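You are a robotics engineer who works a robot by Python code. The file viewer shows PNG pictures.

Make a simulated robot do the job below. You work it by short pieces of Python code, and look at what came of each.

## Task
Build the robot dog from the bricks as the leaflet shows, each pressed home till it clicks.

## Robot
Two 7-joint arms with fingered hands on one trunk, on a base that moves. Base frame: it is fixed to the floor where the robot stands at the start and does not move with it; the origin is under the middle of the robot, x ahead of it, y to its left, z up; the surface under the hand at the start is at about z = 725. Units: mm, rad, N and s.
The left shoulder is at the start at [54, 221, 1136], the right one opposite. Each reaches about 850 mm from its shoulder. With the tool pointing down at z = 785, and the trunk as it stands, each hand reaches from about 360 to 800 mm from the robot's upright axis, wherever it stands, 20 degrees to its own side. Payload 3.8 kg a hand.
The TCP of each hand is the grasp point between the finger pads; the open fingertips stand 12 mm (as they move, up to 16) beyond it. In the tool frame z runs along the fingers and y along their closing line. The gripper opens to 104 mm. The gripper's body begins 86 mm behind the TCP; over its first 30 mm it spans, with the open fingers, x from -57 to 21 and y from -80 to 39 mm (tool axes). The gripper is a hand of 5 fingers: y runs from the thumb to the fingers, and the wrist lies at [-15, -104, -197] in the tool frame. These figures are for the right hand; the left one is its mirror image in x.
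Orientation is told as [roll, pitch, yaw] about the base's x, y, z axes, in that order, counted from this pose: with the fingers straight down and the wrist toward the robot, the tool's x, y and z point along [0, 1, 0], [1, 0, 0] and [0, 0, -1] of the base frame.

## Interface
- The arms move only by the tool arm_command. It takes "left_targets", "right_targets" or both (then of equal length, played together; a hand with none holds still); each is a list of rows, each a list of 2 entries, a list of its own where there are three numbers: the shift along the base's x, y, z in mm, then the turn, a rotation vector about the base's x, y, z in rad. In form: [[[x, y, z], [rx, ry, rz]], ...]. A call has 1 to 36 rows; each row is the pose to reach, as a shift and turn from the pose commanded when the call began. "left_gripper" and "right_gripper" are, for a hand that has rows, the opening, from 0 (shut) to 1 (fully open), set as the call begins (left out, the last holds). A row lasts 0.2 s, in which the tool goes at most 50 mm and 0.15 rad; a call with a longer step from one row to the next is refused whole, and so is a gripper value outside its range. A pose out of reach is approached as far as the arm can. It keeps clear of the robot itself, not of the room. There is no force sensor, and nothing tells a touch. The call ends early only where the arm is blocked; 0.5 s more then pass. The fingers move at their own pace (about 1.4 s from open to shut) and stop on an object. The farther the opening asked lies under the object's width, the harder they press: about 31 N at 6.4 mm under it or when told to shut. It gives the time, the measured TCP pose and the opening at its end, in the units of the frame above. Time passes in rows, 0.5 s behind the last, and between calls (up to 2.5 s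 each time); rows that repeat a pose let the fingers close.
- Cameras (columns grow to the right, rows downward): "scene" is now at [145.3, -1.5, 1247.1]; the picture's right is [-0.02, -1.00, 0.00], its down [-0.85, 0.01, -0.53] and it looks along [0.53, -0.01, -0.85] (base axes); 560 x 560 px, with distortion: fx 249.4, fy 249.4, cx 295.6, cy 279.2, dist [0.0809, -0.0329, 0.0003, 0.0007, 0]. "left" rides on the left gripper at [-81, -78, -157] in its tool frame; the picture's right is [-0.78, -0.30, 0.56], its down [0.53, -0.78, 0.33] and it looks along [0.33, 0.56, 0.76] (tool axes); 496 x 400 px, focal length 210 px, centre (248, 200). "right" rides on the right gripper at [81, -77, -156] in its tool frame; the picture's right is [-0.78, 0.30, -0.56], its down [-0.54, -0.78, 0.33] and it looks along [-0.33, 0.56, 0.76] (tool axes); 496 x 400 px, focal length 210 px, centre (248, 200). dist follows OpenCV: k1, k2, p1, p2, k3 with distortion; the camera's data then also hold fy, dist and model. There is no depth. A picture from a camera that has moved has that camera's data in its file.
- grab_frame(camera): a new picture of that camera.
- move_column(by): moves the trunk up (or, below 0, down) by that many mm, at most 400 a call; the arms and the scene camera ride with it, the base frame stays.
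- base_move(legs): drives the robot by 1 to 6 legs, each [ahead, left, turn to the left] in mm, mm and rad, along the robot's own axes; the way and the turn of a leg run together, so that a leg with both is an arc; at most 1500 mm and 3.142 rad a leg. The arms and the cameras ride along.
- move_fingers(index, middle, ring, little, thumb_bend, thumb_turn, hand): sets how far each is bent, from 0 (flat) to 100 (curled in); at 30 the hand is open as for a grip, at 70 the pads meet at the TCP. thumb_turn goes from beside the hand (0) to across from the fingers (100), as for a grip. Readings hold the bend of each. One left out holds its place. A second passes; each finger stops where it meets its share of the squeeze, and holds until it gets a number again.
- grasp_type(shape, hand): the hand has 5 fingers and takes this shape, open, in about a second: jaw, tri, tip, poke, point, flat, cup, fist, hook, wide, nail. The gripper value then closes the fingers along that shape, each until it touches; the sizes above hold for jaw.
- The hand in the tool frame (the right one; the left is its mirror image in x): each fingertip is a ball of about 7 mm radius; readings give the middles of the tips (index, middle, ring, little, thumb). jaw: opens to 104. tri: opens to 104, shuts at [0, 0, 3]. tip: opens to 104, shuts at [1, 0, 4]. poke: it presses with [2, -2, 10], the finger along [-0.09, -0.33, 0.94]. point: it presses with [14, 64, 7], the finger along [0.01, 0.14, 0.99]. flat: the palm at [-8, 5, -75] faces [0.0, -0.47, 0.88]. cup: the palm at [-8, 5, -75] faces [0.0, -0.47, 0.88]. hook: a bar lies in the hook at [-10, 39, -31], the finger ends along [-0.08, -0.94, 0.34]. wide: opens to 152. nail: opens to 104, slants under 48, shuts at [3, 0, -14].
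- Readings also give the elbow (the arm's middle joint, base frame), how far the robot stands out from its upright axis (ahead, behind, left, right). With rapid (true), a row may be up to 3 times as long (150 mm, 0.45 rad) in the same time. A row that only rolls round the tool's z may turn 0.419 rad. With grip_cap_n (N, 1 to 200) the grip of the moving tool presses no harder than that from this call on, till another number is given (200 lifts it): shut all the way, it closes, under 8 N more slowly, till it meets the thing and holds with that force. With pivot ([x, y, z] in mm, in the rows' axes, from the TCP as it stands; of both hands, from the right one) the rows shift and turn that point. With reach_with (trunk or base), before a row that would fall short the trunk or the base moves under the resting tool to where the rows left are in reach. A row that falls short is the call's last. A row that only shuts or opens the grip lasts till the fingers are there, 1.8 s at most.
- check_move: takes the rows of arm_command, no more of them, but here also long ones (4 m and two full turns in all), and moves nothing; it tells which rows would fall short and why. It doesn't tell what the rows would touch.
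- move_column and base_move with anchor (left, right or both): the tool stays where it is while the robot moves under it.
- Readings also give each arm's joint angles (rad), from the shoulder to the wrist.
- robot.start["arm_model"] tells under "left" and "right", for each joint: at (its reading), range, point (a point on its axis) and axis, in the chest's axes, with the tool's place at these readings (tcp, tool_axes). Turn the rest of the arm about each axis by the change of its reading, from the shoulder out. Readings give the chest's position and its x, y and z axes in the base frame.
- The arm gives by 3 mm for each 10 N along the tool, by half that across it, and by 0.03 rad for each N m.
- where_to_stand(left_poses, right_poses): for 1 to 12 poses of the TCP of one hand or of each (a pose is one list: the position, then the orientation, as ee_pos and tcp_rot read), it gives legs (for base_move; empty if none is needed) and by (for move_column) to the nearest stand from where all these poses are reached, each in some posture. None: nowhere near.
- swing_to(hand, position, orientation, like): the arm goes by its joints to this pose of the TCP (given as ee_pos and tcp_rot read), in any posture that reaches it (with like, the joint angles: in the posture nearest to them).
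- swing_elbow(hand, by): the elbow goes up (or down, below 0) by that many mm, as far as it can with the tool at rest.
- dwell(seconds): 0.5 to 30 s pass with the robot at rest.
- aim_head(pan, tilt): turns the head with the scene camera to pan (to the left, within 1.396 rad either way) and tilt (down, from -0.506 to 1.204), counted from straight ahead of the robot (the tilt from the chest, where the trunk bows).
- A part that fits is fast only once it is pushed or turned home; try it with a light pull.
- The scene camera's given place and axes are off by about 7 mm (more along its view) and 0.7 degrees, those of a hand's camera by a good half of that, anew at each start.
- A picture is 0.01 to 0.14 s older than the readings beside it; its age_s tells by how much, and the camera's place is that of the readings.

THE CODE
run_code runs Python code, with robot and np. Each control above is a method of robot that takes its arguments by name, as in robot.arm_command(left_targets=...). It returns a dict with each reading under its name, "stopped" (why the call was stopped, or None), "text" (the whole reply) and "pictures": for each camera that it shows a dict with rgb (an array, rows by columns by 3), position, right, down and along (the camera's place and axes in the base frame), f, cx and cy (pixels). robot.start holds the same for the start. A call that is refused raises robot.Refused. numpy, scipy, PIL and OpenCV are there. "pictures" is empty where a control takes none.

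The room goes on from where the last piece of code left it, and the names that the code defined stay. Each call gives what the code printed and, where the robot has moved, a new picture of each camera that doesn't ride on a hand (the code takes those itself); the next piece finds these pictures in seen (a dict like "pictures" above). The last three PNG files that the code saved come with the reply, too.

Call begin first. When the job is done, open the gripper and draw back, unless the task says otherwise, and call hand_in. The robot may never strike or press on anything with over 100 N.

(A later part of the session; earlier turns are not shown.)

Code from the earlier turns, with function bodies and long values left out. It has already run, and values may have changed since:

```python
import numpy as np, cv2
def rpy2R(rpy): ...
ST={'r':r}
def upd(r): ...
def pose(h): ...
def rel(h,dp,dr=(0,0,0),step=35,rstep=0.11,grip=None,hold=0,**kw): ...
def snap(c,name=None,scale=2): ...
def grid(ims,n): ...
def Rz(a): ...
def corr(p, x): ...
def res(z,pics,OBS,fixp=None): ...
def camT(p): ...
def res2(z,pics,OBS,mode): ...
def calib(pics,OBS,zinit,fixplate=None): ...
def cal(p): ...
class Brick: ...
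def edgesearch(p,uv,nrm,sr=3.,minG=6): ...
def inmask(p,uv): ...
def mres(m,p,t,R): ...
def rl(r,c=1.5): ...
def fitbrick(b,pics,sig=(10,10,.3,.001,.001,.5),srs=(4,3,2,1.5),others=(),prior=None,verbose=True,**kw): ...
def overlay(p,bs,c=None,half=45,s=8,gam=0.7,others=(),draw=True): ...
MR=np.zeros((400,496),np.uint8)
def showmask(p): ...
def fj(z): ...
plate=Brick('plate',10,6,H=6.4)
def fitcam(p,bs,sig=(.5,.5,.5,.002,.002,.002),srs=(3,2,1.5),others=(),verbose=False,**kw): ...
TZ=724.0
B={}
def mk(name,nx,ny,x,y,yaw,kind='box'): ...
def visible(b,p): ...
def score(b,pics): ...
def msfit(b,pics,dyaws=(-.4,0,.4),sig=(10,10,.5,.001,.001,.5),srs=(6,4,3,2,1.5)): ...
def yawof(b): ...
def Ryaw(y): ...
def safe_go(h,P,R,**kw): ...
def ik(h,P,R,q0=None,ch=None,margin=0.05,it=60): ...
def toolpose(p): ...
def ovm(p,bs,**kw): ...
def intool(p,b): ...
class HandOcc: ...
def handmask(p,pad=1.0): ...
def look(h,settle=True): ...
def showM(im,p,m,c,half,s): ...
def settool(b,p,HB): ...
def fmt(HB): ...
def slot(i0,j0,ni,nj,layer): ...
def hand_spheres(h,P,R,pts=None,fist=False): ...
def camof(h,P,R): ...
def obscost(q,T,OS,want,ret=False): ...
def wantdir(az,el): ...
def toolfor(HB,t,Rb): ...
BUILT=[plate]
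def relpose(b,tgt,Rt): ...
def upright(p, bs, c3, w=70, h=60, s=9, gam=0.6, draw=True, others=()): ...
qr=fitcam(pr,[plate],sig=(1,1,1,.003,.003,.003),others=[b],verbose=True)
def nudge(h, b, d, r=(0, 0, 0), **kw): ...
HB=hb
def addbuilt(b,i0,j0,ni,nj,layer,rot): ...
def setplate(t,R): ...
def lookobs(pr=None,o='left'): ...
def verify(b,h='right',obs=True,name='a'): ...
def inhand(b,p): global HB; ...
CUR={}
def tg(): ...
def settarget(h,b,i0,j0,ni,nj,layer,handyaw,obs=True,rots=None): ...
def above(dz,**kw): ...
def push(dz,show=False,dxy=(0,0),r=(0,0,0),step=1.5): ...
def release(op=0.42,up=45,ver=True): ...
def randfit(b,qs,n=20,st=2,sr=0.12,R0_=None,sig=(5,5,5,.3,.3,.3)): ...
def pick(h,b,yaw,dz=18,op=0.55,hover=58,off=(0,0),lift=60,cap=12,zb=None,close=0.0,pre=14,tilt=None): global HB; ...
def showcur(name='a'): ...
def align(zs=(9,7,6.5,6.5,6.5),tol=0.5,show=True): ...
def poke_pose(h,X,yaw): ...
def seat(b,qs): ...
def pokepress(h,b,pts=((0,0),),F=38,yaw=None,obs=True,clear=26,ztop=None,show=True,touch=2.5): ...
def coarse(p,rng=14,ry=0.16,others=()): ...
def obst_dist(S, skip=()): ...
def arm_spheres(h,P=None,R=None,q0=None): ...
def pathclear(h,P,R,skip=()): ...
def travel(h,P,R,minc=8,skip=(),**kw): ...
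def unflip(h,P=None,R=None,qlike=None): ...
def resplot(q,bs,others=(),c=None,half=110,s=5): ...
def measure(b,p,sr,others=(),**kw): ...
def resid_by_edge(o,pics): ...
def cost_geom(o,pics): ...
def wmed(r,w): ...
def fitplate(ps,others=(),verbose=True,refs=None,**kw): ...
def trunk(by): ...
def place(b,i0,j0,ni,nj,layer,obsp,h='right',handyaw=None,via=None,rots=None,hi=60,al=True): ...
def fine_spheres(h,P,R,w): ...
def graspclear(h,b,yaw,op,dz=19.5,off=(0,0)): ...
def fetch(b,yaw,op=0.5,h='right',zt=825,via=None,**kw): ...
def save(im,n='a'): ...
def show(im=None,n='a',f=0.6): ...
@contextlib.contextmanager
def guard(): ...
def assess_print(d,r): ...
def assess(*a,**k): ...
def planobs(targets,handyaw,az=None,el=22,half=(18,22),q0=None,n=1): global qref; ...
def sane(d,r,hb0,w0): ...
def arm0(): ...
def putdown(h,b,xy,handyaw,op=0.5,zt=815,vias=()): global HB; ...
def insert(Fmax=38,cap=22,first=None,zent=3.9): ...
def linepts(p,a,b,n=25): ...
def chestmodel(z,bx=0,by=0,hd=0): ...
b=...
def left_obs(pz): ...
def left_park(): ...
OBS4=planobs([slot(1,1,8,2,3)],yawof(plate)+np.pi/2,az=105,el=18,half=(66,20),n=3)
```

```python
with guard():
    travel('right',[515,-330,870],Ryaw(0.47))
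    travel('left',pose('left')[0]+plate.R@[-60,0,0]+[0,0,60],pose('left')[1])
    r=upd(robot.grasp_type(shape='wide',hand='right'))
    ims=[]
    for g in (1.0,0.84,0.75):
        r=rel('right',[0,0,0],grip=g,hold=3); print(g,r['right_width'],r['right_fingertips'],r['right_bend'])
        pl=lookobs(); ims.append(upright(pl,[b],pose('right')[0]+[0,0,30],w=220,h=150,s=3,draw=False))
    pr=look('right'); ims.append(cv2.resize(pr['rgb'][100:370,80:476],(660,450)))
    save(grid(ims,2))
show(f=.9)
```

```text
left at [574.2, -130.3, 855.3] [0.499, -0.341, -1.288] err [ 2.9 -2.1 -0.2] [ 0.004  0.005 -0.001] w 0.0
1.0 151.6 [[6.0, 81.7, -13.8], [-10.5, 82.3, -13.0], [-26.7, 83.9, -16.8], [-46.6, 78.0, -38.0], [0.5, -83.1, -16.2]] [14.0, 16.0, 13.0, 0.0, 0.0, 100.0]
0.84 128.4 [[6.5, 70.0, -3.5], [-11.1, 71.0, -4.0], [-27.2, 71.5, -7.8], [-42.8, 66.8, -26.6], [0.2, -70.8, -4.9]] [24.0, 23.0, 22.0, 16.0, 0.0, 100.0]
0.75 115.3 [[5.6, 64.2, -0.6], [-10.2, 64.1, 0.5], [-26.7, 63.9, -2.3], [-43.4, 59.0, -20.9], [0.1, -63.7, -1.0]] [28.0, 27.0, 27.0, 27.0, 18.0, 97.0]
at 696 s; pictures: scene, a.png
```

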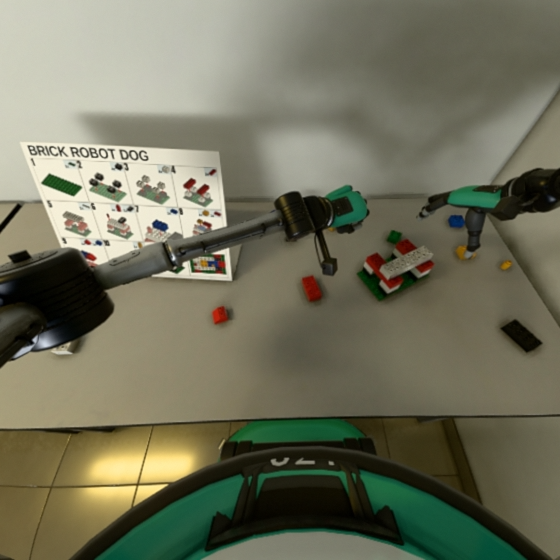

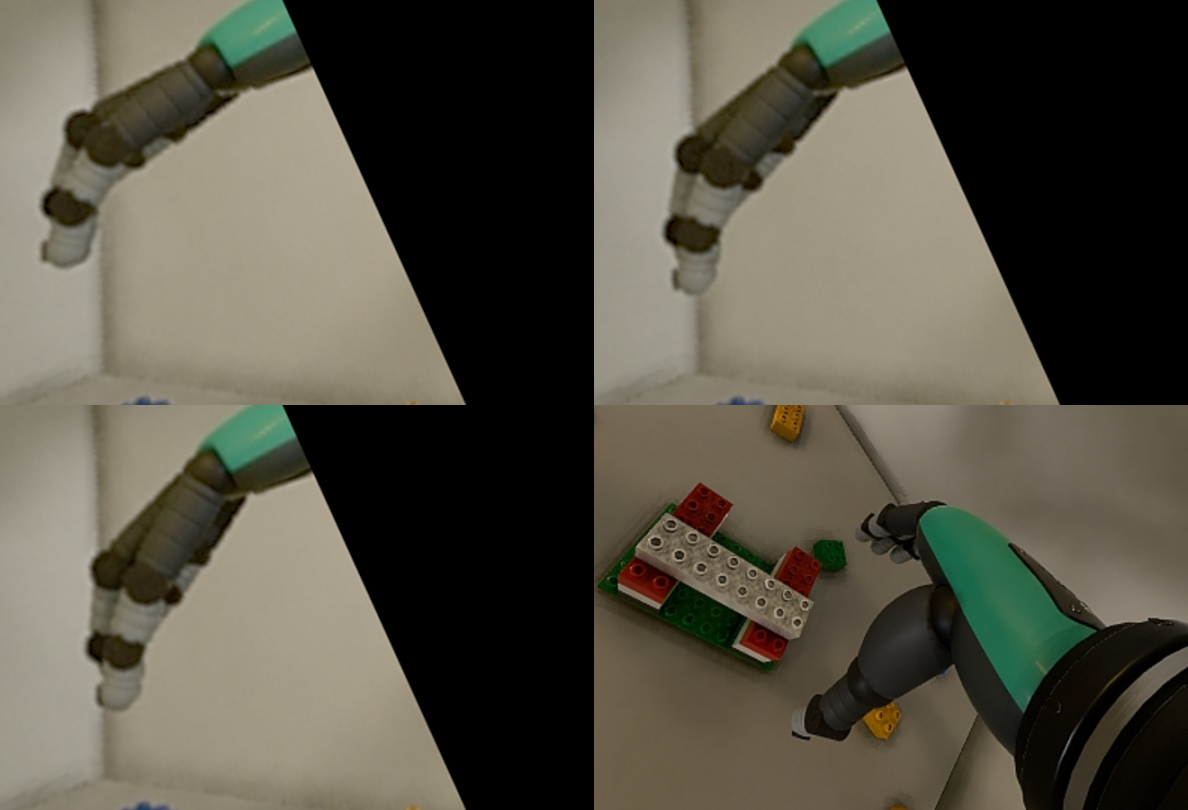

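```python
with guard():
    travel('right',[500,-380,900],Ryaw(0.47))
    left_park()
    upd(robot.grasp_type(shape='tri',hand='left'))
    b=B['white8a']
    travel('left',[400,450,850],Ryaw(-0.8),grip=0.5)
    travel('left',[b.t[0],b.t[1],800],Ryaw(-1.55))
    p=look('left'); msfit(b,[p],dyaws=(-.05,0,.05),sig=(10,10,.2,.001,.001,.3)); save(ovm(p,[b],half=90,s=5))
    print(ST['r']['left_joint angles'])
```

```text
left at [399.5, 450.1, 846.5] [-0.001, -0.01, -0.803] err [ 0.5 -0.1  3.5] [0.008 0.006 0.003] w 51.1
white8a 1 [385.8 499.1 724.1] 0.013 score 149 210 0.3
[0.934, 1.363, -1.199, 1.159, 2.213, -1.381, -1.969]
at 708 s; pictures: scene, a.png
```

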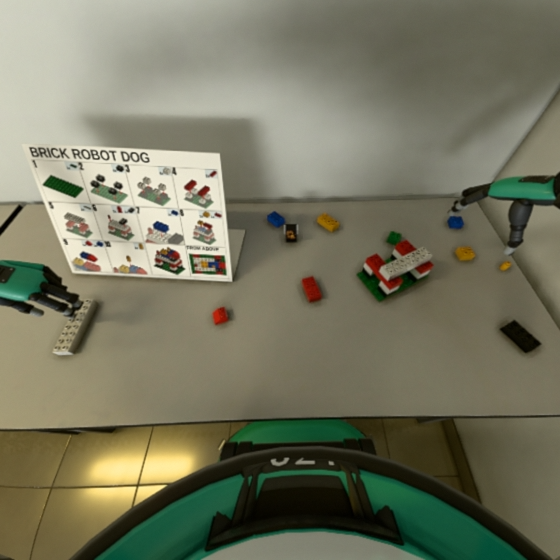

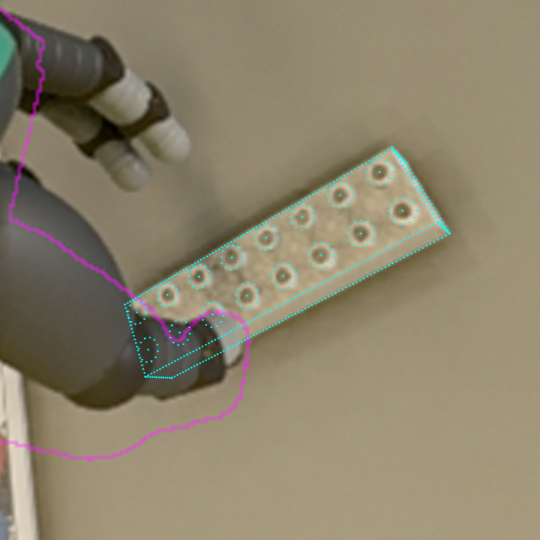

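```python
with guard():
    pick('left',b,-1.56,dz=18,op=0.5)
    putdown('left',b,(350,-70),-0.25,vias=[((400,330),-0.9),((400,120),-0.5)])
    travel('left',[400,50,870],Ryaw(-0.3)); upd(robot.grasp_type(shape='fist',hand='left'))
    travel('left',[420,340,930],Ryaw(0))
    for P,y in ((np.r_[b.t[:2],TZ+10],yawof(b)),(slot(1,3,8,2,3)+[0,0,10],yawof(plate)+np.pi),(slot(1,3,8,2,3)+[0,0,70],yawof(plate)+np.pi)):
        q,e,pts=ik('right',P,Ryaw(y),margin=.1); print(P.round(),round(y,2),round(e,3),q.round(2),pts[3].round(),pts[5].round())
```

```text
hover fit [386.3 500.  724.1] 0.011 (190, np.float64(0.23216138937197056))
before ('t', [0.78, 0.27, 18.78], 'rpy', [-0.002, -0.004, 1.569])
closed 25.9 [[-8.3, 19.7, 4.1], [9.2, 20.0, 4.2], [0.1, -22.2, 2.8]]
held ('t', [0.71, -0.23, 18.83], 'rpy', [0.014, -0.012, 1.581]) (156, np.float64(0.19620945016951952)) 26.1
held ('t', [0.45, -0.58, 18.81], 'rpy', [-0.003, -0.001, 1.582]) (133, np.float64(0.13506272383510437)) 26.4
white8a [350.38 -68.56 724.  ] [-0.     0.     1.327] sd [0.15 0.11 0.19] [0.001 0.001 0.004] n,med 186 0.27
[350. -69. 734.] 1.33 0.0 [ 0.7   0.93 -1.23  2.    1.1  -0.77 -0.4 ] [ 161. -438. 1013.] [ 340. -174.  931.]
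[ 526. -256.  798.] 2.04 0.0 [ 1.14  0.64 -1.07  0.9   1.76 -1.62 -1.88] [ 264. -375. 1055.] [ 587. -342.  995.]
[ 526. -256.  858.] 2.04 0.0 [ 1.19  0.7  -1.03  1.03  1.78 -1.7  -1.77] [ 261. -391. 1073.] [ 587. -342. 1055.]
at 735 s; pictures: scene, a.png
```

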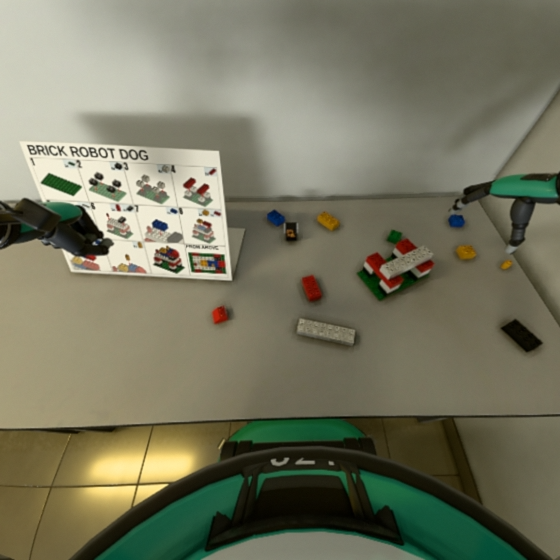

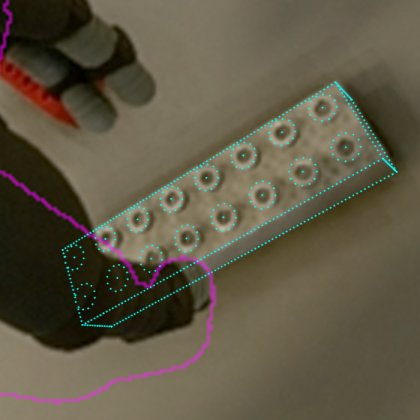

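```python
_HO=HandOcc; _hm=handmask
class HandOcc(_HO):
    def __init__(s,p):
        h=p['cam']
        if p['st'][h+'_shape']!='wide': return _HO.__init__(s,p)
        P,R=toolpose(p); T=np.array(p['st'][h+'_fingertips']); C=[];rr=[]
        def cap(a,b,r0,r1):
            for u in np.linspace(0,1,6): C.append(P+R@(a+(b-a)*u)); rr.append(r0+(r1-r0)*u)
        for k in range(4):
            a=T[k];b=a+[0,0,-20];c=a+[0,-8,-42];d=np.array([a[0],20,-88]); cap(a,b,7,9);cap(b,c,9,10);cap(c,d,10,12)
        a=T[4];b=a+[0,1,-20];c=np.array([0,a[1]*.85,-48]);d=np.array([0,-30,-88]); cap(a,b,8,10);cap(b,c,10,14);cap(c,d,18,22)
        s.C=np.array(C);s.r=np.array(rr)
def handmask(p,pad=1.0):
    h=p['cam']
    if p['st'][h+'_shape']!='wide': return _hm(p,pad)
    m=np.zeros((400,496),np.uint8); cv2.fillPoly(m,[np.array([(496,240),(420,243),(385,205),(350,180),(312,160),(285,165),(295,225),(322,278),(358,320),(368,400),(496,400)])],1); return m
with guard():
    travel('right',[420,-180,900],Ryaw(0.9),grip=0.95)
    travel('right',[b.t[0],b.t[1],820],Ryaw(1.33))
    pick('right',b,1.33,dz=8.5,op=0.95,off=(1.5,0),hover=55,lift=16,cap=14,close=0.78,pre=16)
    print(ST['r']['right_fingertips'],ST['r']['right_bend'])
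    p=look('right'); settool(b,p,HB); save(np.hstack([overlay(p,[b],half=110,s=3,draw=d_) for d_ in(False,True)]))
show(f=1)
```

```text
hover fit [350.7 -67.6 724.2] 1.327 (269, np.float64(0.24056230483302687))
before ('t', [-1.09, -0.08, 8.14], 'rpy', [0.003, -0.001, -0.003])
closed 124.4 [[5.9, 71.2, -4.9], [-11.1, 70.1, -2.5], [-0.2, -68.0, -3.9]]
held ('t', [-0.74, 1.76, 8.53], 'rpy', [-0.025, 0.015, -0.006]) (204, np.float64(0.1507816814464428)) 124.2
[[5.9, 71.2, -4.9], [-11.1, 70.1, -2.5], [-28.0, 64.2, 0.0], [-43.3, 59.9, -21.6], [-0.2, -68.0, -3.9]] [23.0, 24.0, 27.0, 28.0, 0.0, 98.0]
at 748 s; pictures: scene, a.png
```

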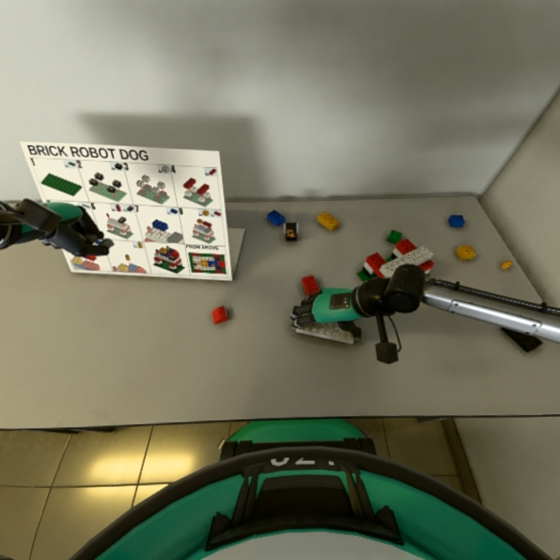

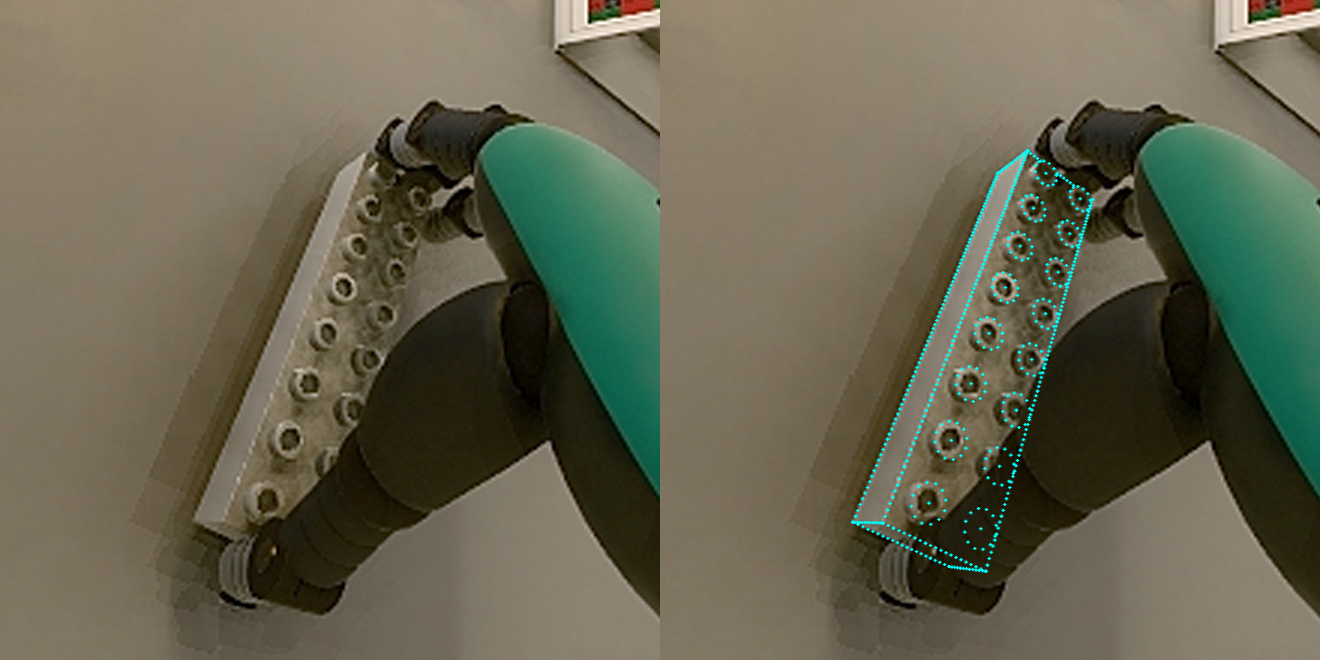

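```python
with guard():
    rel('right',[0,0,-13],step=6)
    r=upd(robot.move_fingers(ring=12,little=8,hand='right')); print(r['right_width'],r['right_fingertips'],r['right_bend'],r['right_shape'])
    for k in range(3):
        rel('right',[0,0,5],step=5)
        p=look('right'); settool(b,p,HB); inhand(b,p); print(ST['r']['right_fingertips'])
    save(np.hstack([overlay(p,[b],half=110,s=3,draw=d_) for d_ in(False,True)]))
```

```text
126.1 [[6.4, 70.7, -4.3], [-10.9, 70.9, -1.5], [-29.7, 80.6, -9.9], [-49.4, 70.6, -30.8], [-0.7, -69.8, -5.8]] [23.0, 24.0, 15.0, 9.0, 0.0, 100.0] fingers
held ('t', [-1.26, 1.07, 9.01], 'rpy', [0.002, 0.025, 0.01]) (215, np.float64(0.15473125232351925)) 126.8
[[6.4, 70.7, -4.3], [-10.9, 70.9, -1.5], [-29.7, 80.6, -9.9], [-50.2, 71.7, -31.7], [-1.8, -70.5, -5.2]]
held ('t', [-1.33, 1.22, 9.26], 'rpy', [0.007, 0.021, 0.013]) (215, np.float64(0.15449818421442296)) 126.8
[[6.4, 70.7, -4.3], [-10.9, 70.9, -1.5], [-29.7, 80.6, -9.9], [-50.2, 71.7, -31.7], [-1.8, -70.5, -5.2]]
held ('t', [-1.39, 1.3, 9.41], 'rpy', [0.008, 0.02, 0.014]) (215, np.float64(0.1283377912310273)) 126.8
[[6.4, 70.7, -4.3], [-10.9, 70.9, -1.5], [-29.7, 80.6, -9.9], [-50.2, 71.7, -31.7], [-1.8, -70.5, -5.2]]
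at 753 s; pictures: scene, a.png
```

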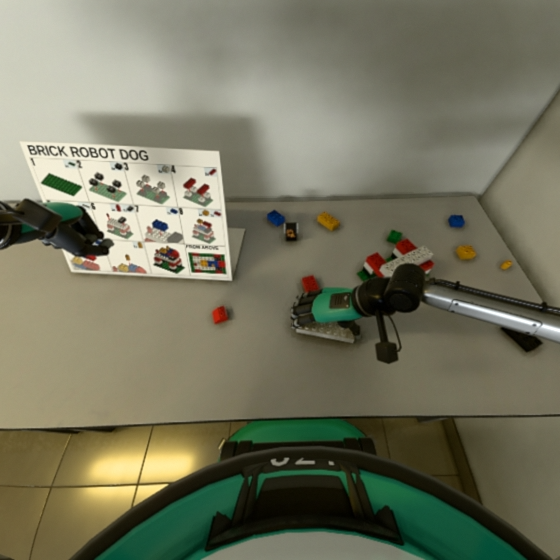

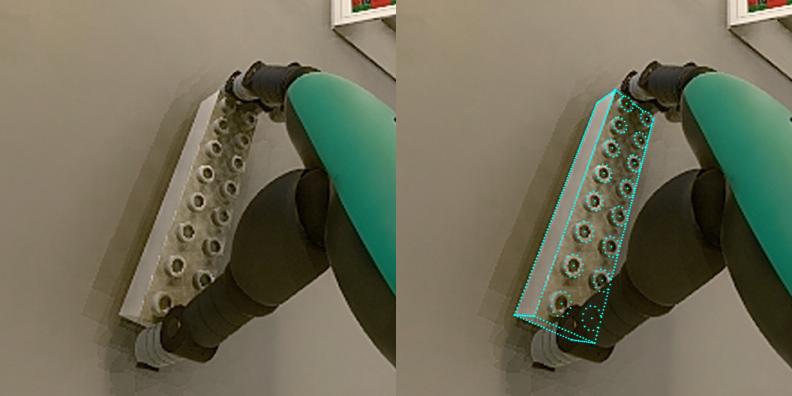

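```python
class HandOcc(HandOcc):
    def __init__(s,p):
        st=p['st']; h=p['cam']
        if st[h+'_shape']=='fingers': p['st']={**st,h+'_shape':'wide'}
        super().__init__(p)
_hm2=handmask
def handmask(p,pad=1.0):
    h=p['cam']
    if p['st'][h+'_shape']=='fingers': p['st']={**p['st'],h+'_shape':'wide'}
    return _hm2(p,pad)
with guard():
    rel('right',[0,0,-14],step=6)
    r=upd(robot.move_fingers(index=30,middle=30,thumb_bend=20,hand='right')); print(r['right_width'],r['right_fingertips'],r['right_bend'],r['right_shape'])
    for k in range(4):
        rel('right',[0,0,4],step=5)
        p=look('right'); settool(b,p,HB); inhand(b,p); print(ST['r']['right_fingertips'])
    save(np.hstack([overlay(p,[b],half=110,s=3,draw=d_) for d_ in(False,True)]))
```

```text
128.7 [[5.8, 72.1, -3.7], [-11.6, 71.5, 1.4], [-30.3, 83.7, -11.7], [-50.2, 71.7, -31.7], [-8.6, -69.4, -5.0]] [21.0, 23.0, 12.0, 8.0, 21.0, 100.0] fingers
held ('t', [-5.54, -1.3, 9.5], 'rpy', [-0.032, 0.045, 0.063]) (189, np.float64(0.49148547663187614)) 129.1
[[6.9, 71.4, -3.7], [-12.8, 71.2, 3.3], [-30.3, 83.7, -11.7], [-50.2, 71.7, -31.7], [-14.0, -70.3, -5.8]]
held ('t', [-6.56, -0.56, 9.83], 'rpy', [-0.093, 0.052, 0.063]) (203, np.float64(0.26418223909203997)) 128.0
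[[5.8, 72.3, -3.0], [-13.7, 72.6, 2.5], [-30.3, 83.7, -11.7], [-50.2, 71.7, -31.7], [-13.0, -70.4, -3.9]]
held ('t', [-6.81, -0.31, 10.12], 'rpy', [-0.096, 0.046, 0.066]) (205, np.float64(0.20939558227755725)) 128.1
[[5.8, 72.3, -3.0], [-13.7, 72.6, 2.5], [-30.3, 83.7, -11.7], [-50.2, 71.7, -31.7], [-12.7, -70.7, -5.8]]
held ('t', [-6.94, -0.12, 10.38], 'rpy', [-0.092, 0.043, 0.068]) (203, np.float64(0.1985026991343691)) 128.1
[[5.8, 72.3, -3.0], [-14.6, 71.7, 3.0], [-30.3, 83.7, -11.7], [-50.2, 71.7, -31.7], [-12.7, -70.7, -5.8]]
at 760 s; pictures: scene, a.png
```

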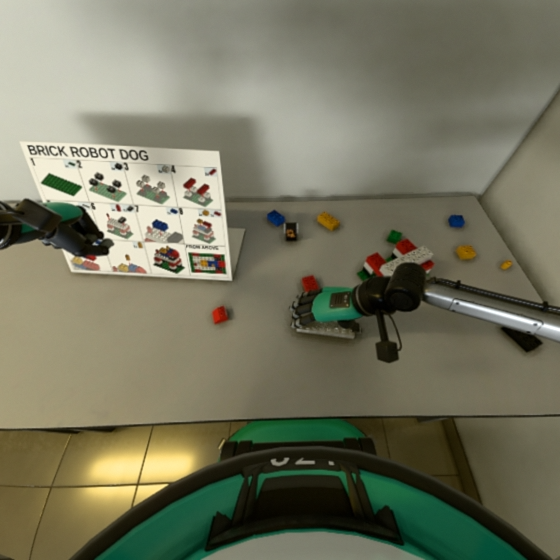

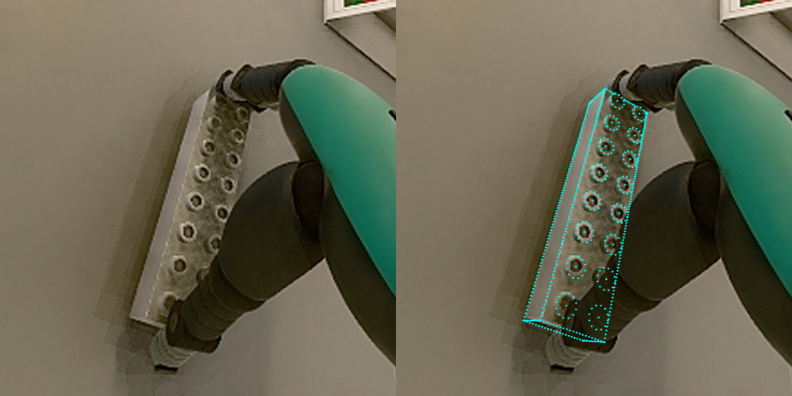

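```python
with guard():
    zlow=min(b.W(np.array([[x,y,0] for x in(-64,64) for y in(-16,16)]))[:,2]); print(b.t,zlow)
    rel('right',[0,0,-(b.t[2]-TZ)-0.5],step=4)
    r=upd(robot.grasp_type(shape='wide',hand='right')); print(r['right_width'],r['right_fingertips'])
    rel('right',[0,0,30],step=8,grip=0.95)
    p=look('right'); b.t[2]=TZ; b.R=Rz(yawof(b)); msfit(b,[p],dyaws=(-.03,0,.03),sig=(10,10,.2,.001,.001,.3))
    pick('right',b,yawof(b),dz=11,op=0.95,off=(1.5,0),hover=45,lift=16,cap=14,close=0.78,pre=16)
    for k in range(3):
        rel('right',[0,0,(-1)**k*4],step=5)
        p=look('right'); settool(b,p,HB); inhand(b,p); print(ST['r']['right_fingertips'])
    save(np.hstack([overlay(p,[b],half=110,s=3,draw=d_) for d_ in(False,True)]))
```

```text
[355.94838316 -68.59513663 742.54903482] 738.1134554147902
123.4 [[5.3, 74.4, -5.8], [-14.3, 76.5, -1.6], [-30.0, 86.6, -15.1], [-50.9, 74.3, -34.1], [-12.7, -74.9, -7.9]]
white8a 1 [356.9 -67.6 724.1] 1.41 score 186 228 0.22
hover fit [355.9 -68.2 723.8] 1.408 (264, np.float64(0.19224808749757588))
before ('t', [-0.87, -0.08, 10.66], 'rpy', [0.004, -0.003, 0.007])
closed 120.2 [[6.1, 70.3, -2.7], [-11.4, 69.6, -1.0], [0.0, -68.5, -3.9]]
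held ('t', [-0.39, 0.26, 11.16], 'rpy', [-0.006, 0.028, 0.003]) (205, np.float64(0.23529249145537476)) 120.8
held ('t', [-0.85, -0.55, 11.56], 'rpy', [-0.013, 0.031, 0.012]) (201, np.float64(0.22246513656284606)) 121.8
[[6.0, 69.7, -3.3], [-10.1, 68.2, 0.8], [-27.0, 59.9, -0.1], [-43.8, 55.0, -18.7], [0.0, -70.9, -4.7]]
held ('t', [-0.8, -0.75, 11.82], 'rpy', [0.005, 0.025, 0.01]) (209, np.float64(0.19303047347736424)) 121.7
[[6.3, 68.2, -2.3], [-10.8, 68.6, 0.2], [-27.0, 59.9, -0.1], [-43.9, 55.0, -18.6], [-1.3, -70.6, -5.3]]
held ('t', [-1.36, -0.61, 12.27], 'rpy', [-0.056, 0.032, 0.005]) (209, np.float64(0.22594190676448989)) 119.3
[[5.9, 69.3, -2.3], [-11.0, 67.7, 0.2], [-27.0, 59.9, -0.1], [-43.9, 55.0, -18.6], [0.0, -70.2, -3.7]]
at 776 s; pictures: scene, a.png
```

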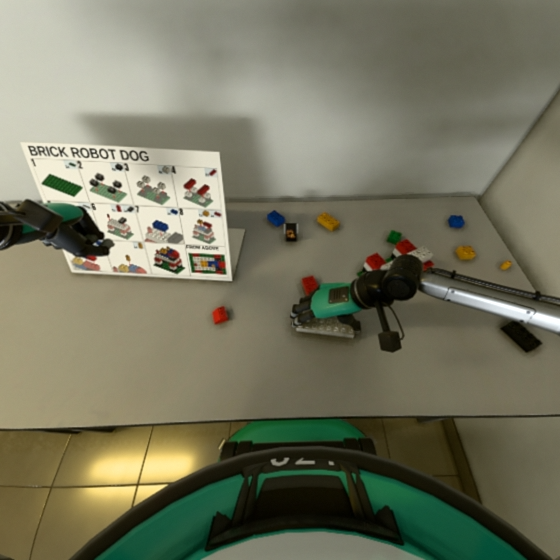

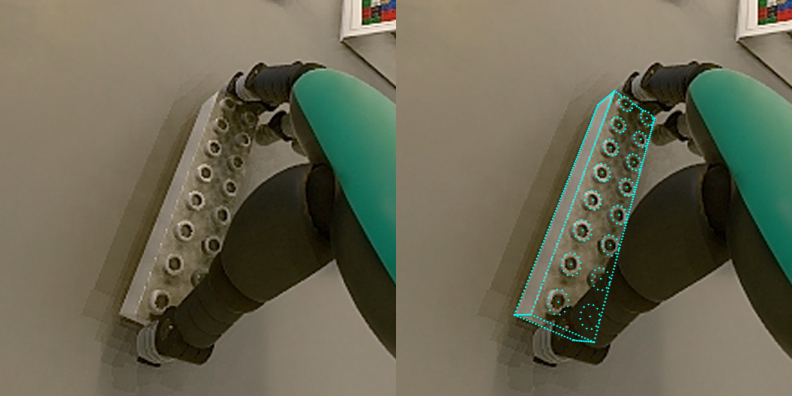

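```python
def setback(op=0.95):
    p=look('right',False); settool(b,p,HB); inhand(b,p)
    rel('right',[0,0,-(b.t[2]-TZ)-0.3],step=5)
    rel('right',[0,0,0],grip=op,hold=3); rel('right',[0,0,30],step=8)
    p=look('right'); b.t[2]=TZ; b.R=Rz(yawof(b)); msfit(b,[p],dyaws=(-.03,0,.03),sig=(10,10,.2,.001,.001,.3))
with guard():
    setback()
    pick('right',b,yawof(b),dz=9,op=0.95,off=(1.5,0),hover=45,lift=16,cap=6,close=0.80,pre=16)
    rel('right',[0,0,-11],step=5)
    for k in range(6):
        rel('right',[0,0,(-1)**k*3],step=5)
        p=look('right'); settool(b,p,HB); inhand(b,p)
    print(ST['r']['right_fingertips'])
    save(np.hstack([overlay(p,[b],half=110,s=3,draw=d_) for d_ in(False,True)]))
```

```text
held ('t', [-1.56, -0.42, 12.58], 'rpy', [-0.058, 0.029, 0.007]) (208, np.float64(0.22121781953067451)) 119.3
white8a 1 [358.2 -67.1 724. ] 1.413 score 218 263 0.21
hover fit [357.6 -66.  724.2] 1.413 (264, np.float64(0.2185386644298989))
before ('t', [-1.91, -0.06, 9.06], 'rpy', [0.003, 0.007, 0.003])
closed 126.1 [[6.5, 72.2, -4.9], [-10.2, 71.1, -4.5], [-0.4, -68.6, -4.3]]
held ('t', [-1.89, 2.0, 9.15], 'rpy', [-0.009, 0.03, 0.005]) (198, np.float64(0.15827221608920183)) 125.5
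held ('t', [-1.83, 2.03, 9.13], 'rpy', [-0.015, 0.029, 0.002]) (201, np.float64(0.12058573176785431)) 125.5
held ('t', [-1.87, 1.99, 9.1], 'rpy', [-0.019, 0.031, 0.002]) (201, np.float64(0.13231750877627002)) 125.5
held ('t', [-2.02, 1.42, 9.15], 'rpy', [-0.023, 0.032, 0.005]) (198, np.float64(0.14915017651751006)) 125.4
held ('t', [-2.07, 1.42, 9.18], 'rpy', [-0.026, 0.032, 0.005]) (201, np.float64(0.14300487212597351)) 125.4
held ('t', [-2.04, 1.42, 9.2], 'rpy', [-0.023, 0.032, 0.005]) (198, np.float64(0.14931955907583366)) 125.4
held ('t', [-2.08, 1.4, 9.21], 'rpy', [-0.026, 0.033, 0.005]) (201, np.float64(0.13574917878817555)) 125.4
[[6.1, 71.3, -5.2], [-9.9, 70.4, -3.2], [-26.7, 65.2, -3.3], [-43.9, 62.9, -22.9], [-0.2, -69.1, -3.4]]
at 796 s; pictures: scene, a.png
```

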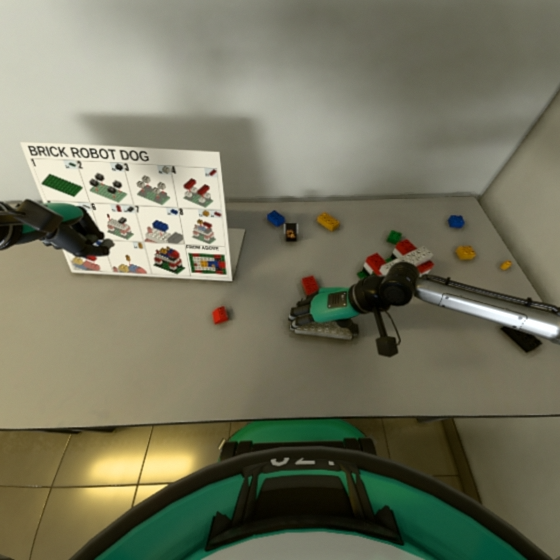

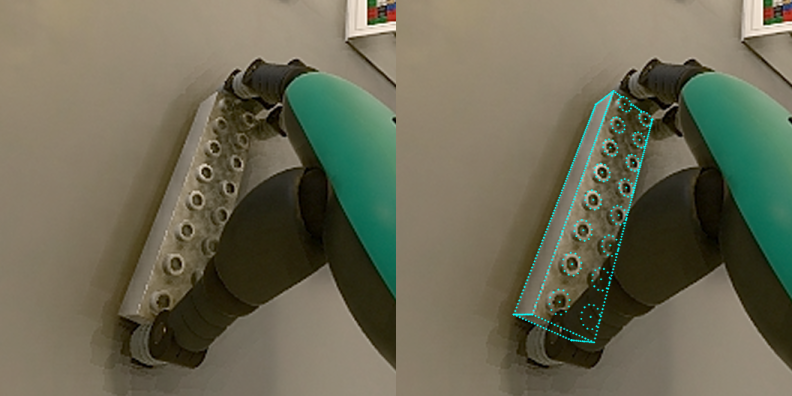

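```python
_hs=hand_spheres
def hand_spheres(h,P,R,pts=None,fist=False):
    S=_hs(h,P,R,pts,fist)
    if h=='right' and ST['r']['right_shape']=='wide':
        L=np.array([(-5,78,-8,20),(-32,76,-15,20),(-5,65,-45,24),(-36,60,-48,24),(0,-76,-8,14),(0,-62,-45,22)],float); S=np.vstack([np.c_[P+L[:,:3]@R.T,L[:,3]],S[2:]])
    return S
def align(zs=(9,7,6.5,6.5,6.5),tol=0.55,offs=None,nmin=2):
    b,h=CUR['b'],CUR['h']; L=max(b.nx,b.ny)*8
    hb0=HB; w0=ST['r'][h+'_width']
    o=np.array(offs[0] if offs else (0,0),float)
    d,r=assess(); sane(d-np.r_[o,0],r,hb0,w0); hb0=HB
    for n,z in enumerate(zs):
        o=np.array(offs[min(n,len(offs)-1)] if offs else (0,0),float); e=d[:2]-o
        if n>=nmin and np.hypot(*e)<tol and abs(r[2])*L<0.45 and abs(r[:2]).max()*L<0.7 and abs(d[2]-z)<1.5: break
        g=1 if n==0 else 0.7
        nudge(h,b,[-g*e[0],-g*e[1],z-d[2]],-r*np.array([.6,.6,g]))
        d,r=assess(); sane(d-np.r_[o,0],r,hb0,w0)
    CUR['d']=d; CUR['r']=r; CUR['z0']=toolpose(qr)[0][2]; CUR['cmd']=0.
    showcur()
def hoverto(b,i0,j0,ni,nj,layer,obsp,handyaw,off,hi=34,via=None,rots=None,h='right'):
    settarget(h,b,i0,j0,ni,nj,layer,handyaw,obs=obsp is not None,rots=rots)
    t,Rt=tg(); P,R=toolfor(HB,t+plate.R@[off[0],off[1],0],Rt)
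    Pc,Rc=pose(h); zt=max(o.t[2]+o.H+4.5 for o in BUILT)+HB[0][2]+32
    if Pc[2]<zt-5: safe_go(h,[Pc[0],Pc[1],zt],Rc,quiet=True,step=20)
    if via is not None: travel(h,np.r_[via[0],zt],via[1],skip=[b.name],step=20)
    travel(h,[P[0],P[1],zt],R,skip=[b.name],step=20,rstep=0.08)
    p=look(h); settool(b,p,HB); q=fitplate([p],others=[b])[0]; settool(b,q,HB); inhand(b,q)
    t,Rt=tg(); P,R=toolfor(HB,t+plate.R@[off[0],off[1],hi],Rt); safe_go(h,P,R,quiet=True,step=12)
    if obsp is not None and np.linalg.norm(pose('left')[0]-obsp[0])>4: left_obs(obsp)
OBS5=planobs([slot(1,3,8,2,3)-[0,0,10]],yawof(plate)+np.pi,az=120,el=18,half=(66,34),n=4)
with guard():
    hoverto(b,1,3,8,2,3,OBS5,yawof(plate)+np.pi,(0,2.5))
    align(zs=(27,),offs=[(0,2.5)])
show(f=.9)
```

```text
{'P': [458.0, -300.0, 861.0], 'rpy': [1.63, 0.75, -2.38], 'dist': 186.0, 'az': 119.0, 'el': 20.0, 'cl': 29.0, 'tb': 90.0, 'sd': 9.0, 'uv': [366.0, 174.0], 'q': [1.35, -0.01, -1.93, 1.33, -0.42, -0.11, -0.47]}
seat tool pose [ 525.1 -258.   797.3] [ 0.026 -0.033  2.034]
plate [ 511.6 -261.8  724.1] -1.1012 [(1265, 0.09)]
held ('t', [-2.08, 1.62, 9.35], 'rpy', [-0.018, 0.031, 0.002]) (193, np.float64(0.14111521456076748)) 125.3
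off [ 0.21  3.77 33.29] rot [-0.011  0.008  0.007] q 0.14 0.09 hand [-1.9  1.6  9.3] w 125.3
off [-0.17  2.84 27.59] rot [-0.006  0.006  0.   ] q 0.15 0.09 hand [-2.   1.7  9.4] w 125.3
at 812 s; pictures: scene, a.png
```

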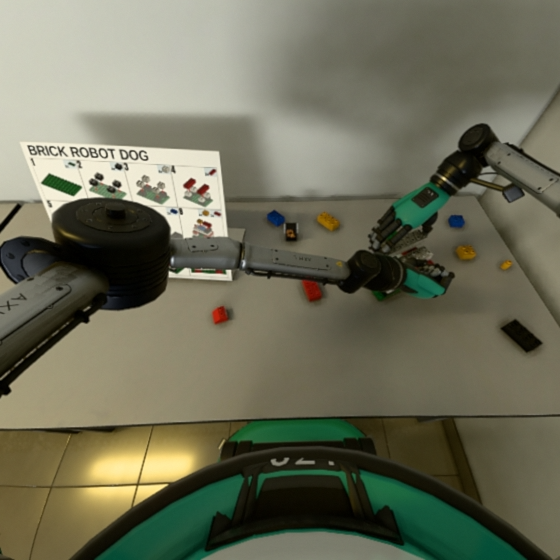

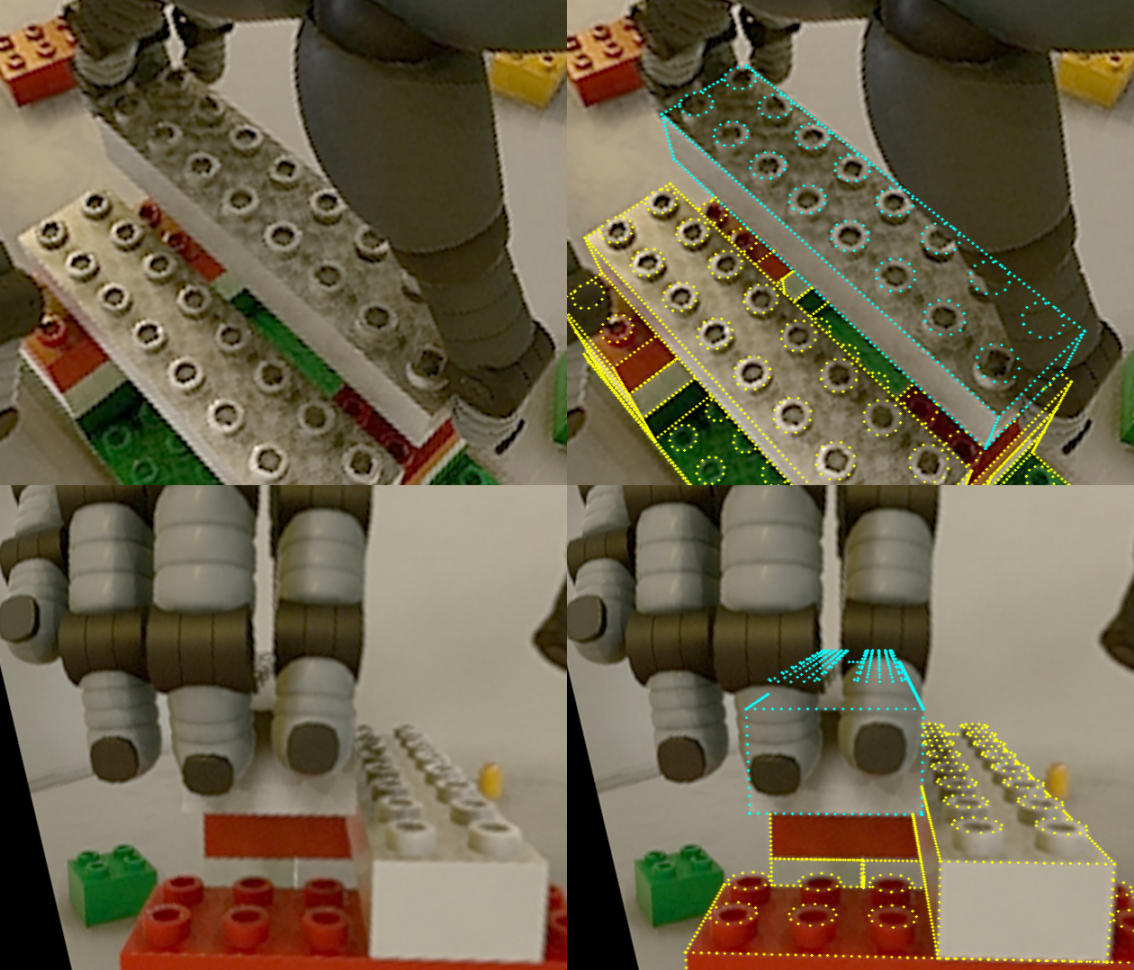

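```python
with guard():
    align(zs=(16,9,6.5,6.5,6.5,6.5),offs=[(0,2.2),(0,1.4),(0,0.4)],nmin=3)
    d=CUR['d']
    assert abs(d[0])<0.9 and abs(d[1]-0.3)<0.9 and abs(CUR['r'][2])<0.012
    push(d[2]-2.7,dxy=-0.5*(d[:2]-[0,0.1])); push(1.5); showcur()
show(f=.8)
```

```text
off [-0.28  2.86 27.51] rot [-0.007  0.008 -0.   ] q 0.15 0.09 hand [-2.   1.8  9.5] w 125.3
off [-0.52  2.91 15.63] rot [0.004 0.005 0.   ] q 0.2 0.08 hand [-2.   1.8  9.5] w 125.3
off [-0.15  1.84  9.28] rot [ 0.001 -0.003 -0.002] q 0.18 0.1 hand [-2.   1.8  9.5] w 125.3
off [0.21 0.24 6.96] rot [-0.018 -0.004 -0.006] q 0.14 0.1 hand [-1.6  2.1  9.4] w 125.9
off [0.21 0.22 5.54] rot [-0.017  0.009  0.014] q 0.22 0.1 hand [-1.7  1.7  9.8] w 126.0
off [0.09 0.01 6.38] rot [-0.01   0.006  0.004] q 0.21 0.09 hand [-1.7  1.7  9.8] w 126.0
off [-0.16 -0.29  3.36] rot [0.005 0.001 0.005] q 0.18 0.09 hand [-1.7  1.7  9.8] w 124.4
   force ~ 1.9 N
off [-0.24 -0.27  3.14] rot [-0.009  0.004  0.006] q 0.2 0.1 hand [-1.5  1.9  9.4] w 125.9
   force ~ 5.0 N
at 821 s; pictures: scene, a.png
```

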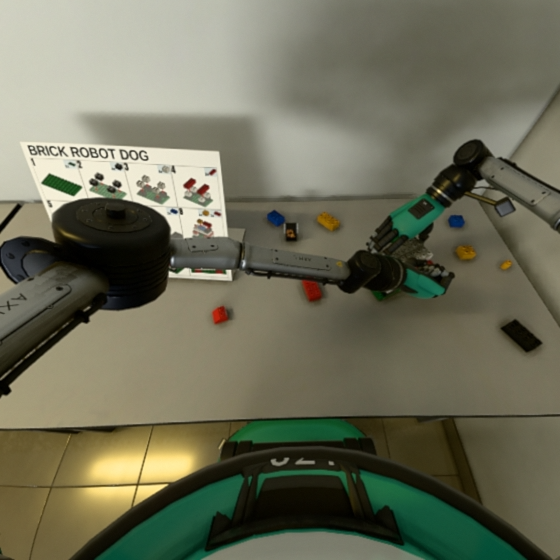

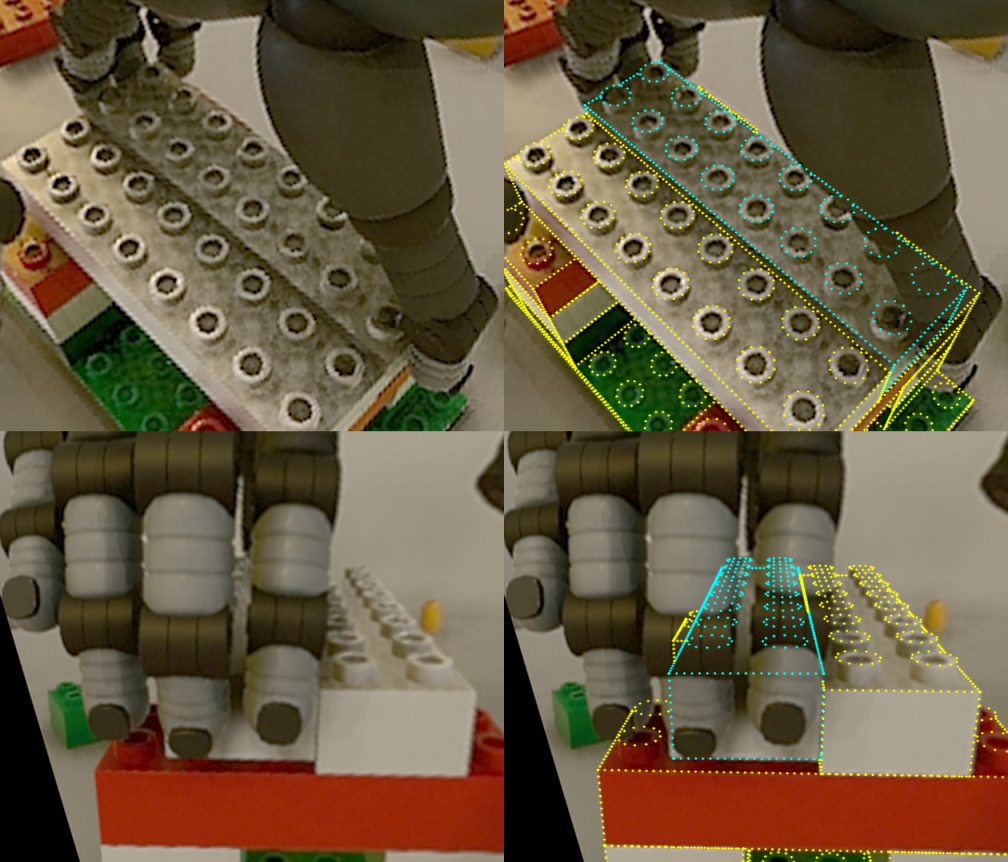

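```python
with guard():
    CUR['obs']=True
    qs=release(op=0.95,up=55)
    left_park()
    print(ST['r']['left_joint angles'])
    travel('right',[500,-280,900],Ryaw(1.2))
    upd(robot.grasp_type(shape='poke',hand='right'))
    for y in (-0.4,0,0.47,1.0,1.4):
        P,R=poke_pose('right',b.W(np.array([0,0,25])),y); q,e,pts=ik('right',P,R,margin=.1); print(y,round(e,3),q.round(2))
```

```text
plate [ 510.6 -262.9  724.1] -1.1066 [(1184, 0.09), (545, 0.2)]
white8a seat off [-0.95  0.8   0.81] [ 0.002 -0.002  0.012] (289, np.float64(0.4387116298646477))
[0.782, 1.761, -0.887, 2.313, 1.052, -0.824, 0.857]
-0.4 0.0 [ 0.56  1.01 -0.91  2.05  0.02 -1.23  1.51]
0 0.001 [ 0.51  1.19 -0.86  2.03  0.21 -0.74  1.23]
0.47 0.0 [ 0.75  1.28 -1.07  1.84  1.2  -0.3   0.12]
1.0 0.0 [ 0.76  1.09 -0.9   1.47  2.11 -0.82 -1.15]
1.4 0.0 [ 0.95  0.87 -0.93  1.1   2.12 -1.3  -1.49]
at 839 s; pictures: scene, a.png
```

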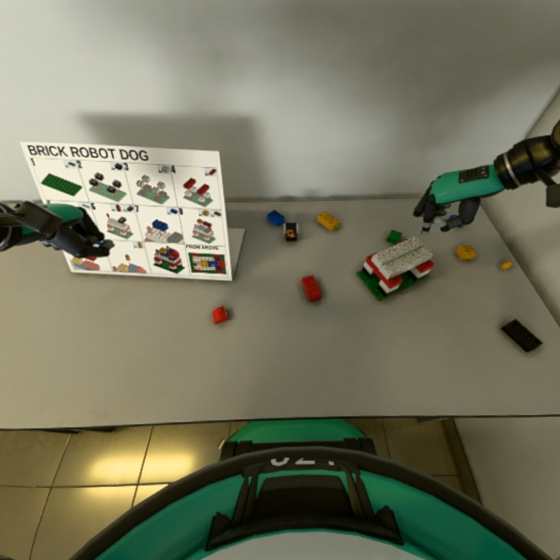

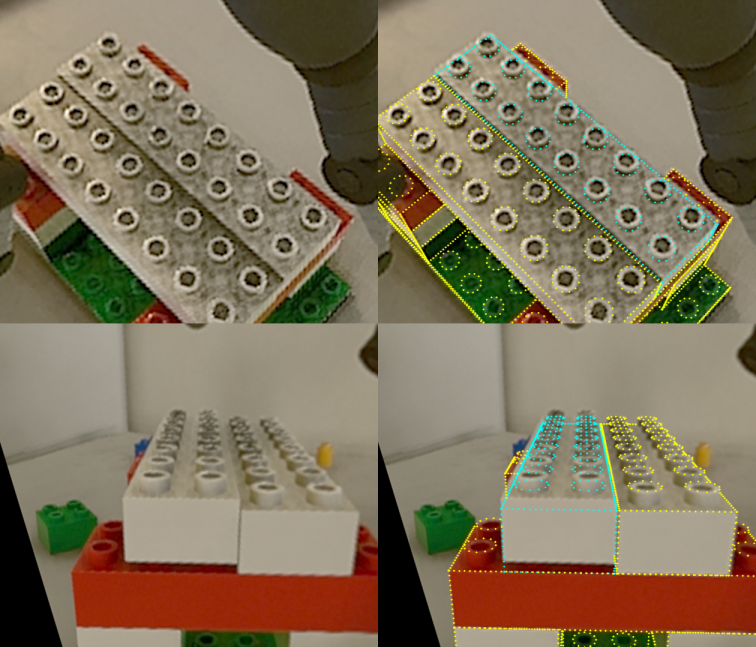

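```python
def seat(b,qs,z0=0.):
    t_,R_=b.t.copy(),b.R.copy(); b.t=t_+[0,0,z0]; fitbrick(b,qs,sig=(.7,.7,2,.03,.03,.02),srs=(3,2,1.5),others=BUILT,verbose=False); d,r=relpose(b,t_,R_); b.t,b.R=t_,R_; return d.round(2),r.round(3)
class Sph:
    def __init__(s,S): s.C=S[:,:3]; s.r=S[:,3]
    occl=_HO.occl
def pokeocc(h):
    P,R=pose(h); tip=P+R@np.array(ST['r'][h+'_fingertips'][0]); return Sph(np.array([np.r_[tip+[0,0,z],9] for z in range(0,60,6)]))
def poke(b,xy,F=38,yaw=1.1,z0=0.,touch=3.7,h='right',step=3.5,obs=True,up=22):
    # xy in plate axes from the brick's middle
    def top(): return b.t+plate.R@np.array([xy[0],xy[1],b.H+z0+touch])
    _,R=poke_pose(h,top(),yaw); tipL=np.array([2.0,0.5,3.3])
    P=top()+[0,0,7]-R@tipL
    Pc,_=pose(h)
    if np.linalg.norm((Pc-P)[:2])>70: travel(h,np.r_[P[:2],max(Pc[2],P[2]+30)],R,minc=-10)
    safe_go(h,P+[0,0,up],R,quiet=True); safe_go(h,P+[0,0,8],R,step=8,quiet=True)
    refs=[o for o in BUILT if o is not b]
    for k in range(2):
        pr=cal(snap(h)); pr['mask']=MR; ps=[pr]
        if obs: pl=lookobs(); pl['hand']=pokeocc(h); ps.append(pl)
        qs=fitplate(ps,verbose=False,refs=refs,sigp=(2,2,.02))
        Pc,Rc=toolpose(qs[0]); tip=Pc+Rc@(0.5*tipL+0.5*np.array(ST['r'][h+'_fingertips'][0]))
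        e=top()+[0,0,7+(4 if k==0 else 0)]-tip
        if k==0: rel(h,e,step=3)
    zc=Pc[2]+e[2]; cmd=Pc[2]; zz=z0; first=True; ims=[]
    for k in range(12):
        Fe=(Pc[2]-cmd)/.3
        if Fe>F-2: break
        dz=(-e[2]+0.3*min(F,18)) if first else min(step,(F+1-Fe)*.3)
        rel(h,[0.5*e[0]*first,0.5*e[1]*first,-dz],step=1.8,hold=1); cmd-=dz; first=False
        pr=cal(snap(h)); Pc=(toolpose(pr)[0]+pose(h)[0])/2; msg=''
        if obs:
            pl=lookobs(); pl['hand']=pokeocc(h); q=fitplate([pl],verbose=False,refs=refs,sigp=(1,1,.01))[0]
            zz=max(0,min(z0,z0+Pc[2]-zc)); msg=seat(b,[q],zz)
        print('  F~',round((Pc[2]-cmd)/.3),'sunk',round(zc-Pc[2],1),ST['r'][h+'_fingertips'][0],msg)
    if obs: save(upright(q,[b]+refs,b.t+plate.R@[xy[0]*.5,xy[1],15],w=130,h=90,s=7))
    rel(h,[0,0,Pc[2]-cmd+3],step=3); rel(h,[0,0,up-3],step=10)
with guard():
    P,R=poke_pose('right',b.W(np.array([0,0,70])),1.1); travel('right',P,R)
    left_obs((OBS4[0]+[5,12,12],OBS4[1]))
    poke(b,(-8,0),F=52,z0=3.1)
show(f=.9)
```

```text
F~ 19 sunk -0.4 [2.0, 1.7, 3.3] (array([-0.48,  0.21,  2.8 ]), array([-0.024,  0.009, -0.001]))
  F~ 30 sunk -0.1 [2.0, 1.7, 3.3] (array([-0.75,  0.3 ,  2.93]), array([-0.05 ,  0.   ,  0.003]))
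  F~ 32 sunk 2.7 [2.0, 1.7, 3.3] (array([-0.95, -0.25,  2.52]), array([-0.119,  0.   , -0.003]))
  F~ 45 sunk 2.5 [2.0, 1.7, 3.3] (array([-0.91, -0.17,  2.32]), array([-0.121,  0.003, -0.001]))
  F~ 58 sunk 1.1 [2.0, 1.7, 3.3] (array([-0.82, -0.13,  2.26]), array([-0.119,  0.001, -0.002]))
at 855 s; pictures: scene, a.png
```

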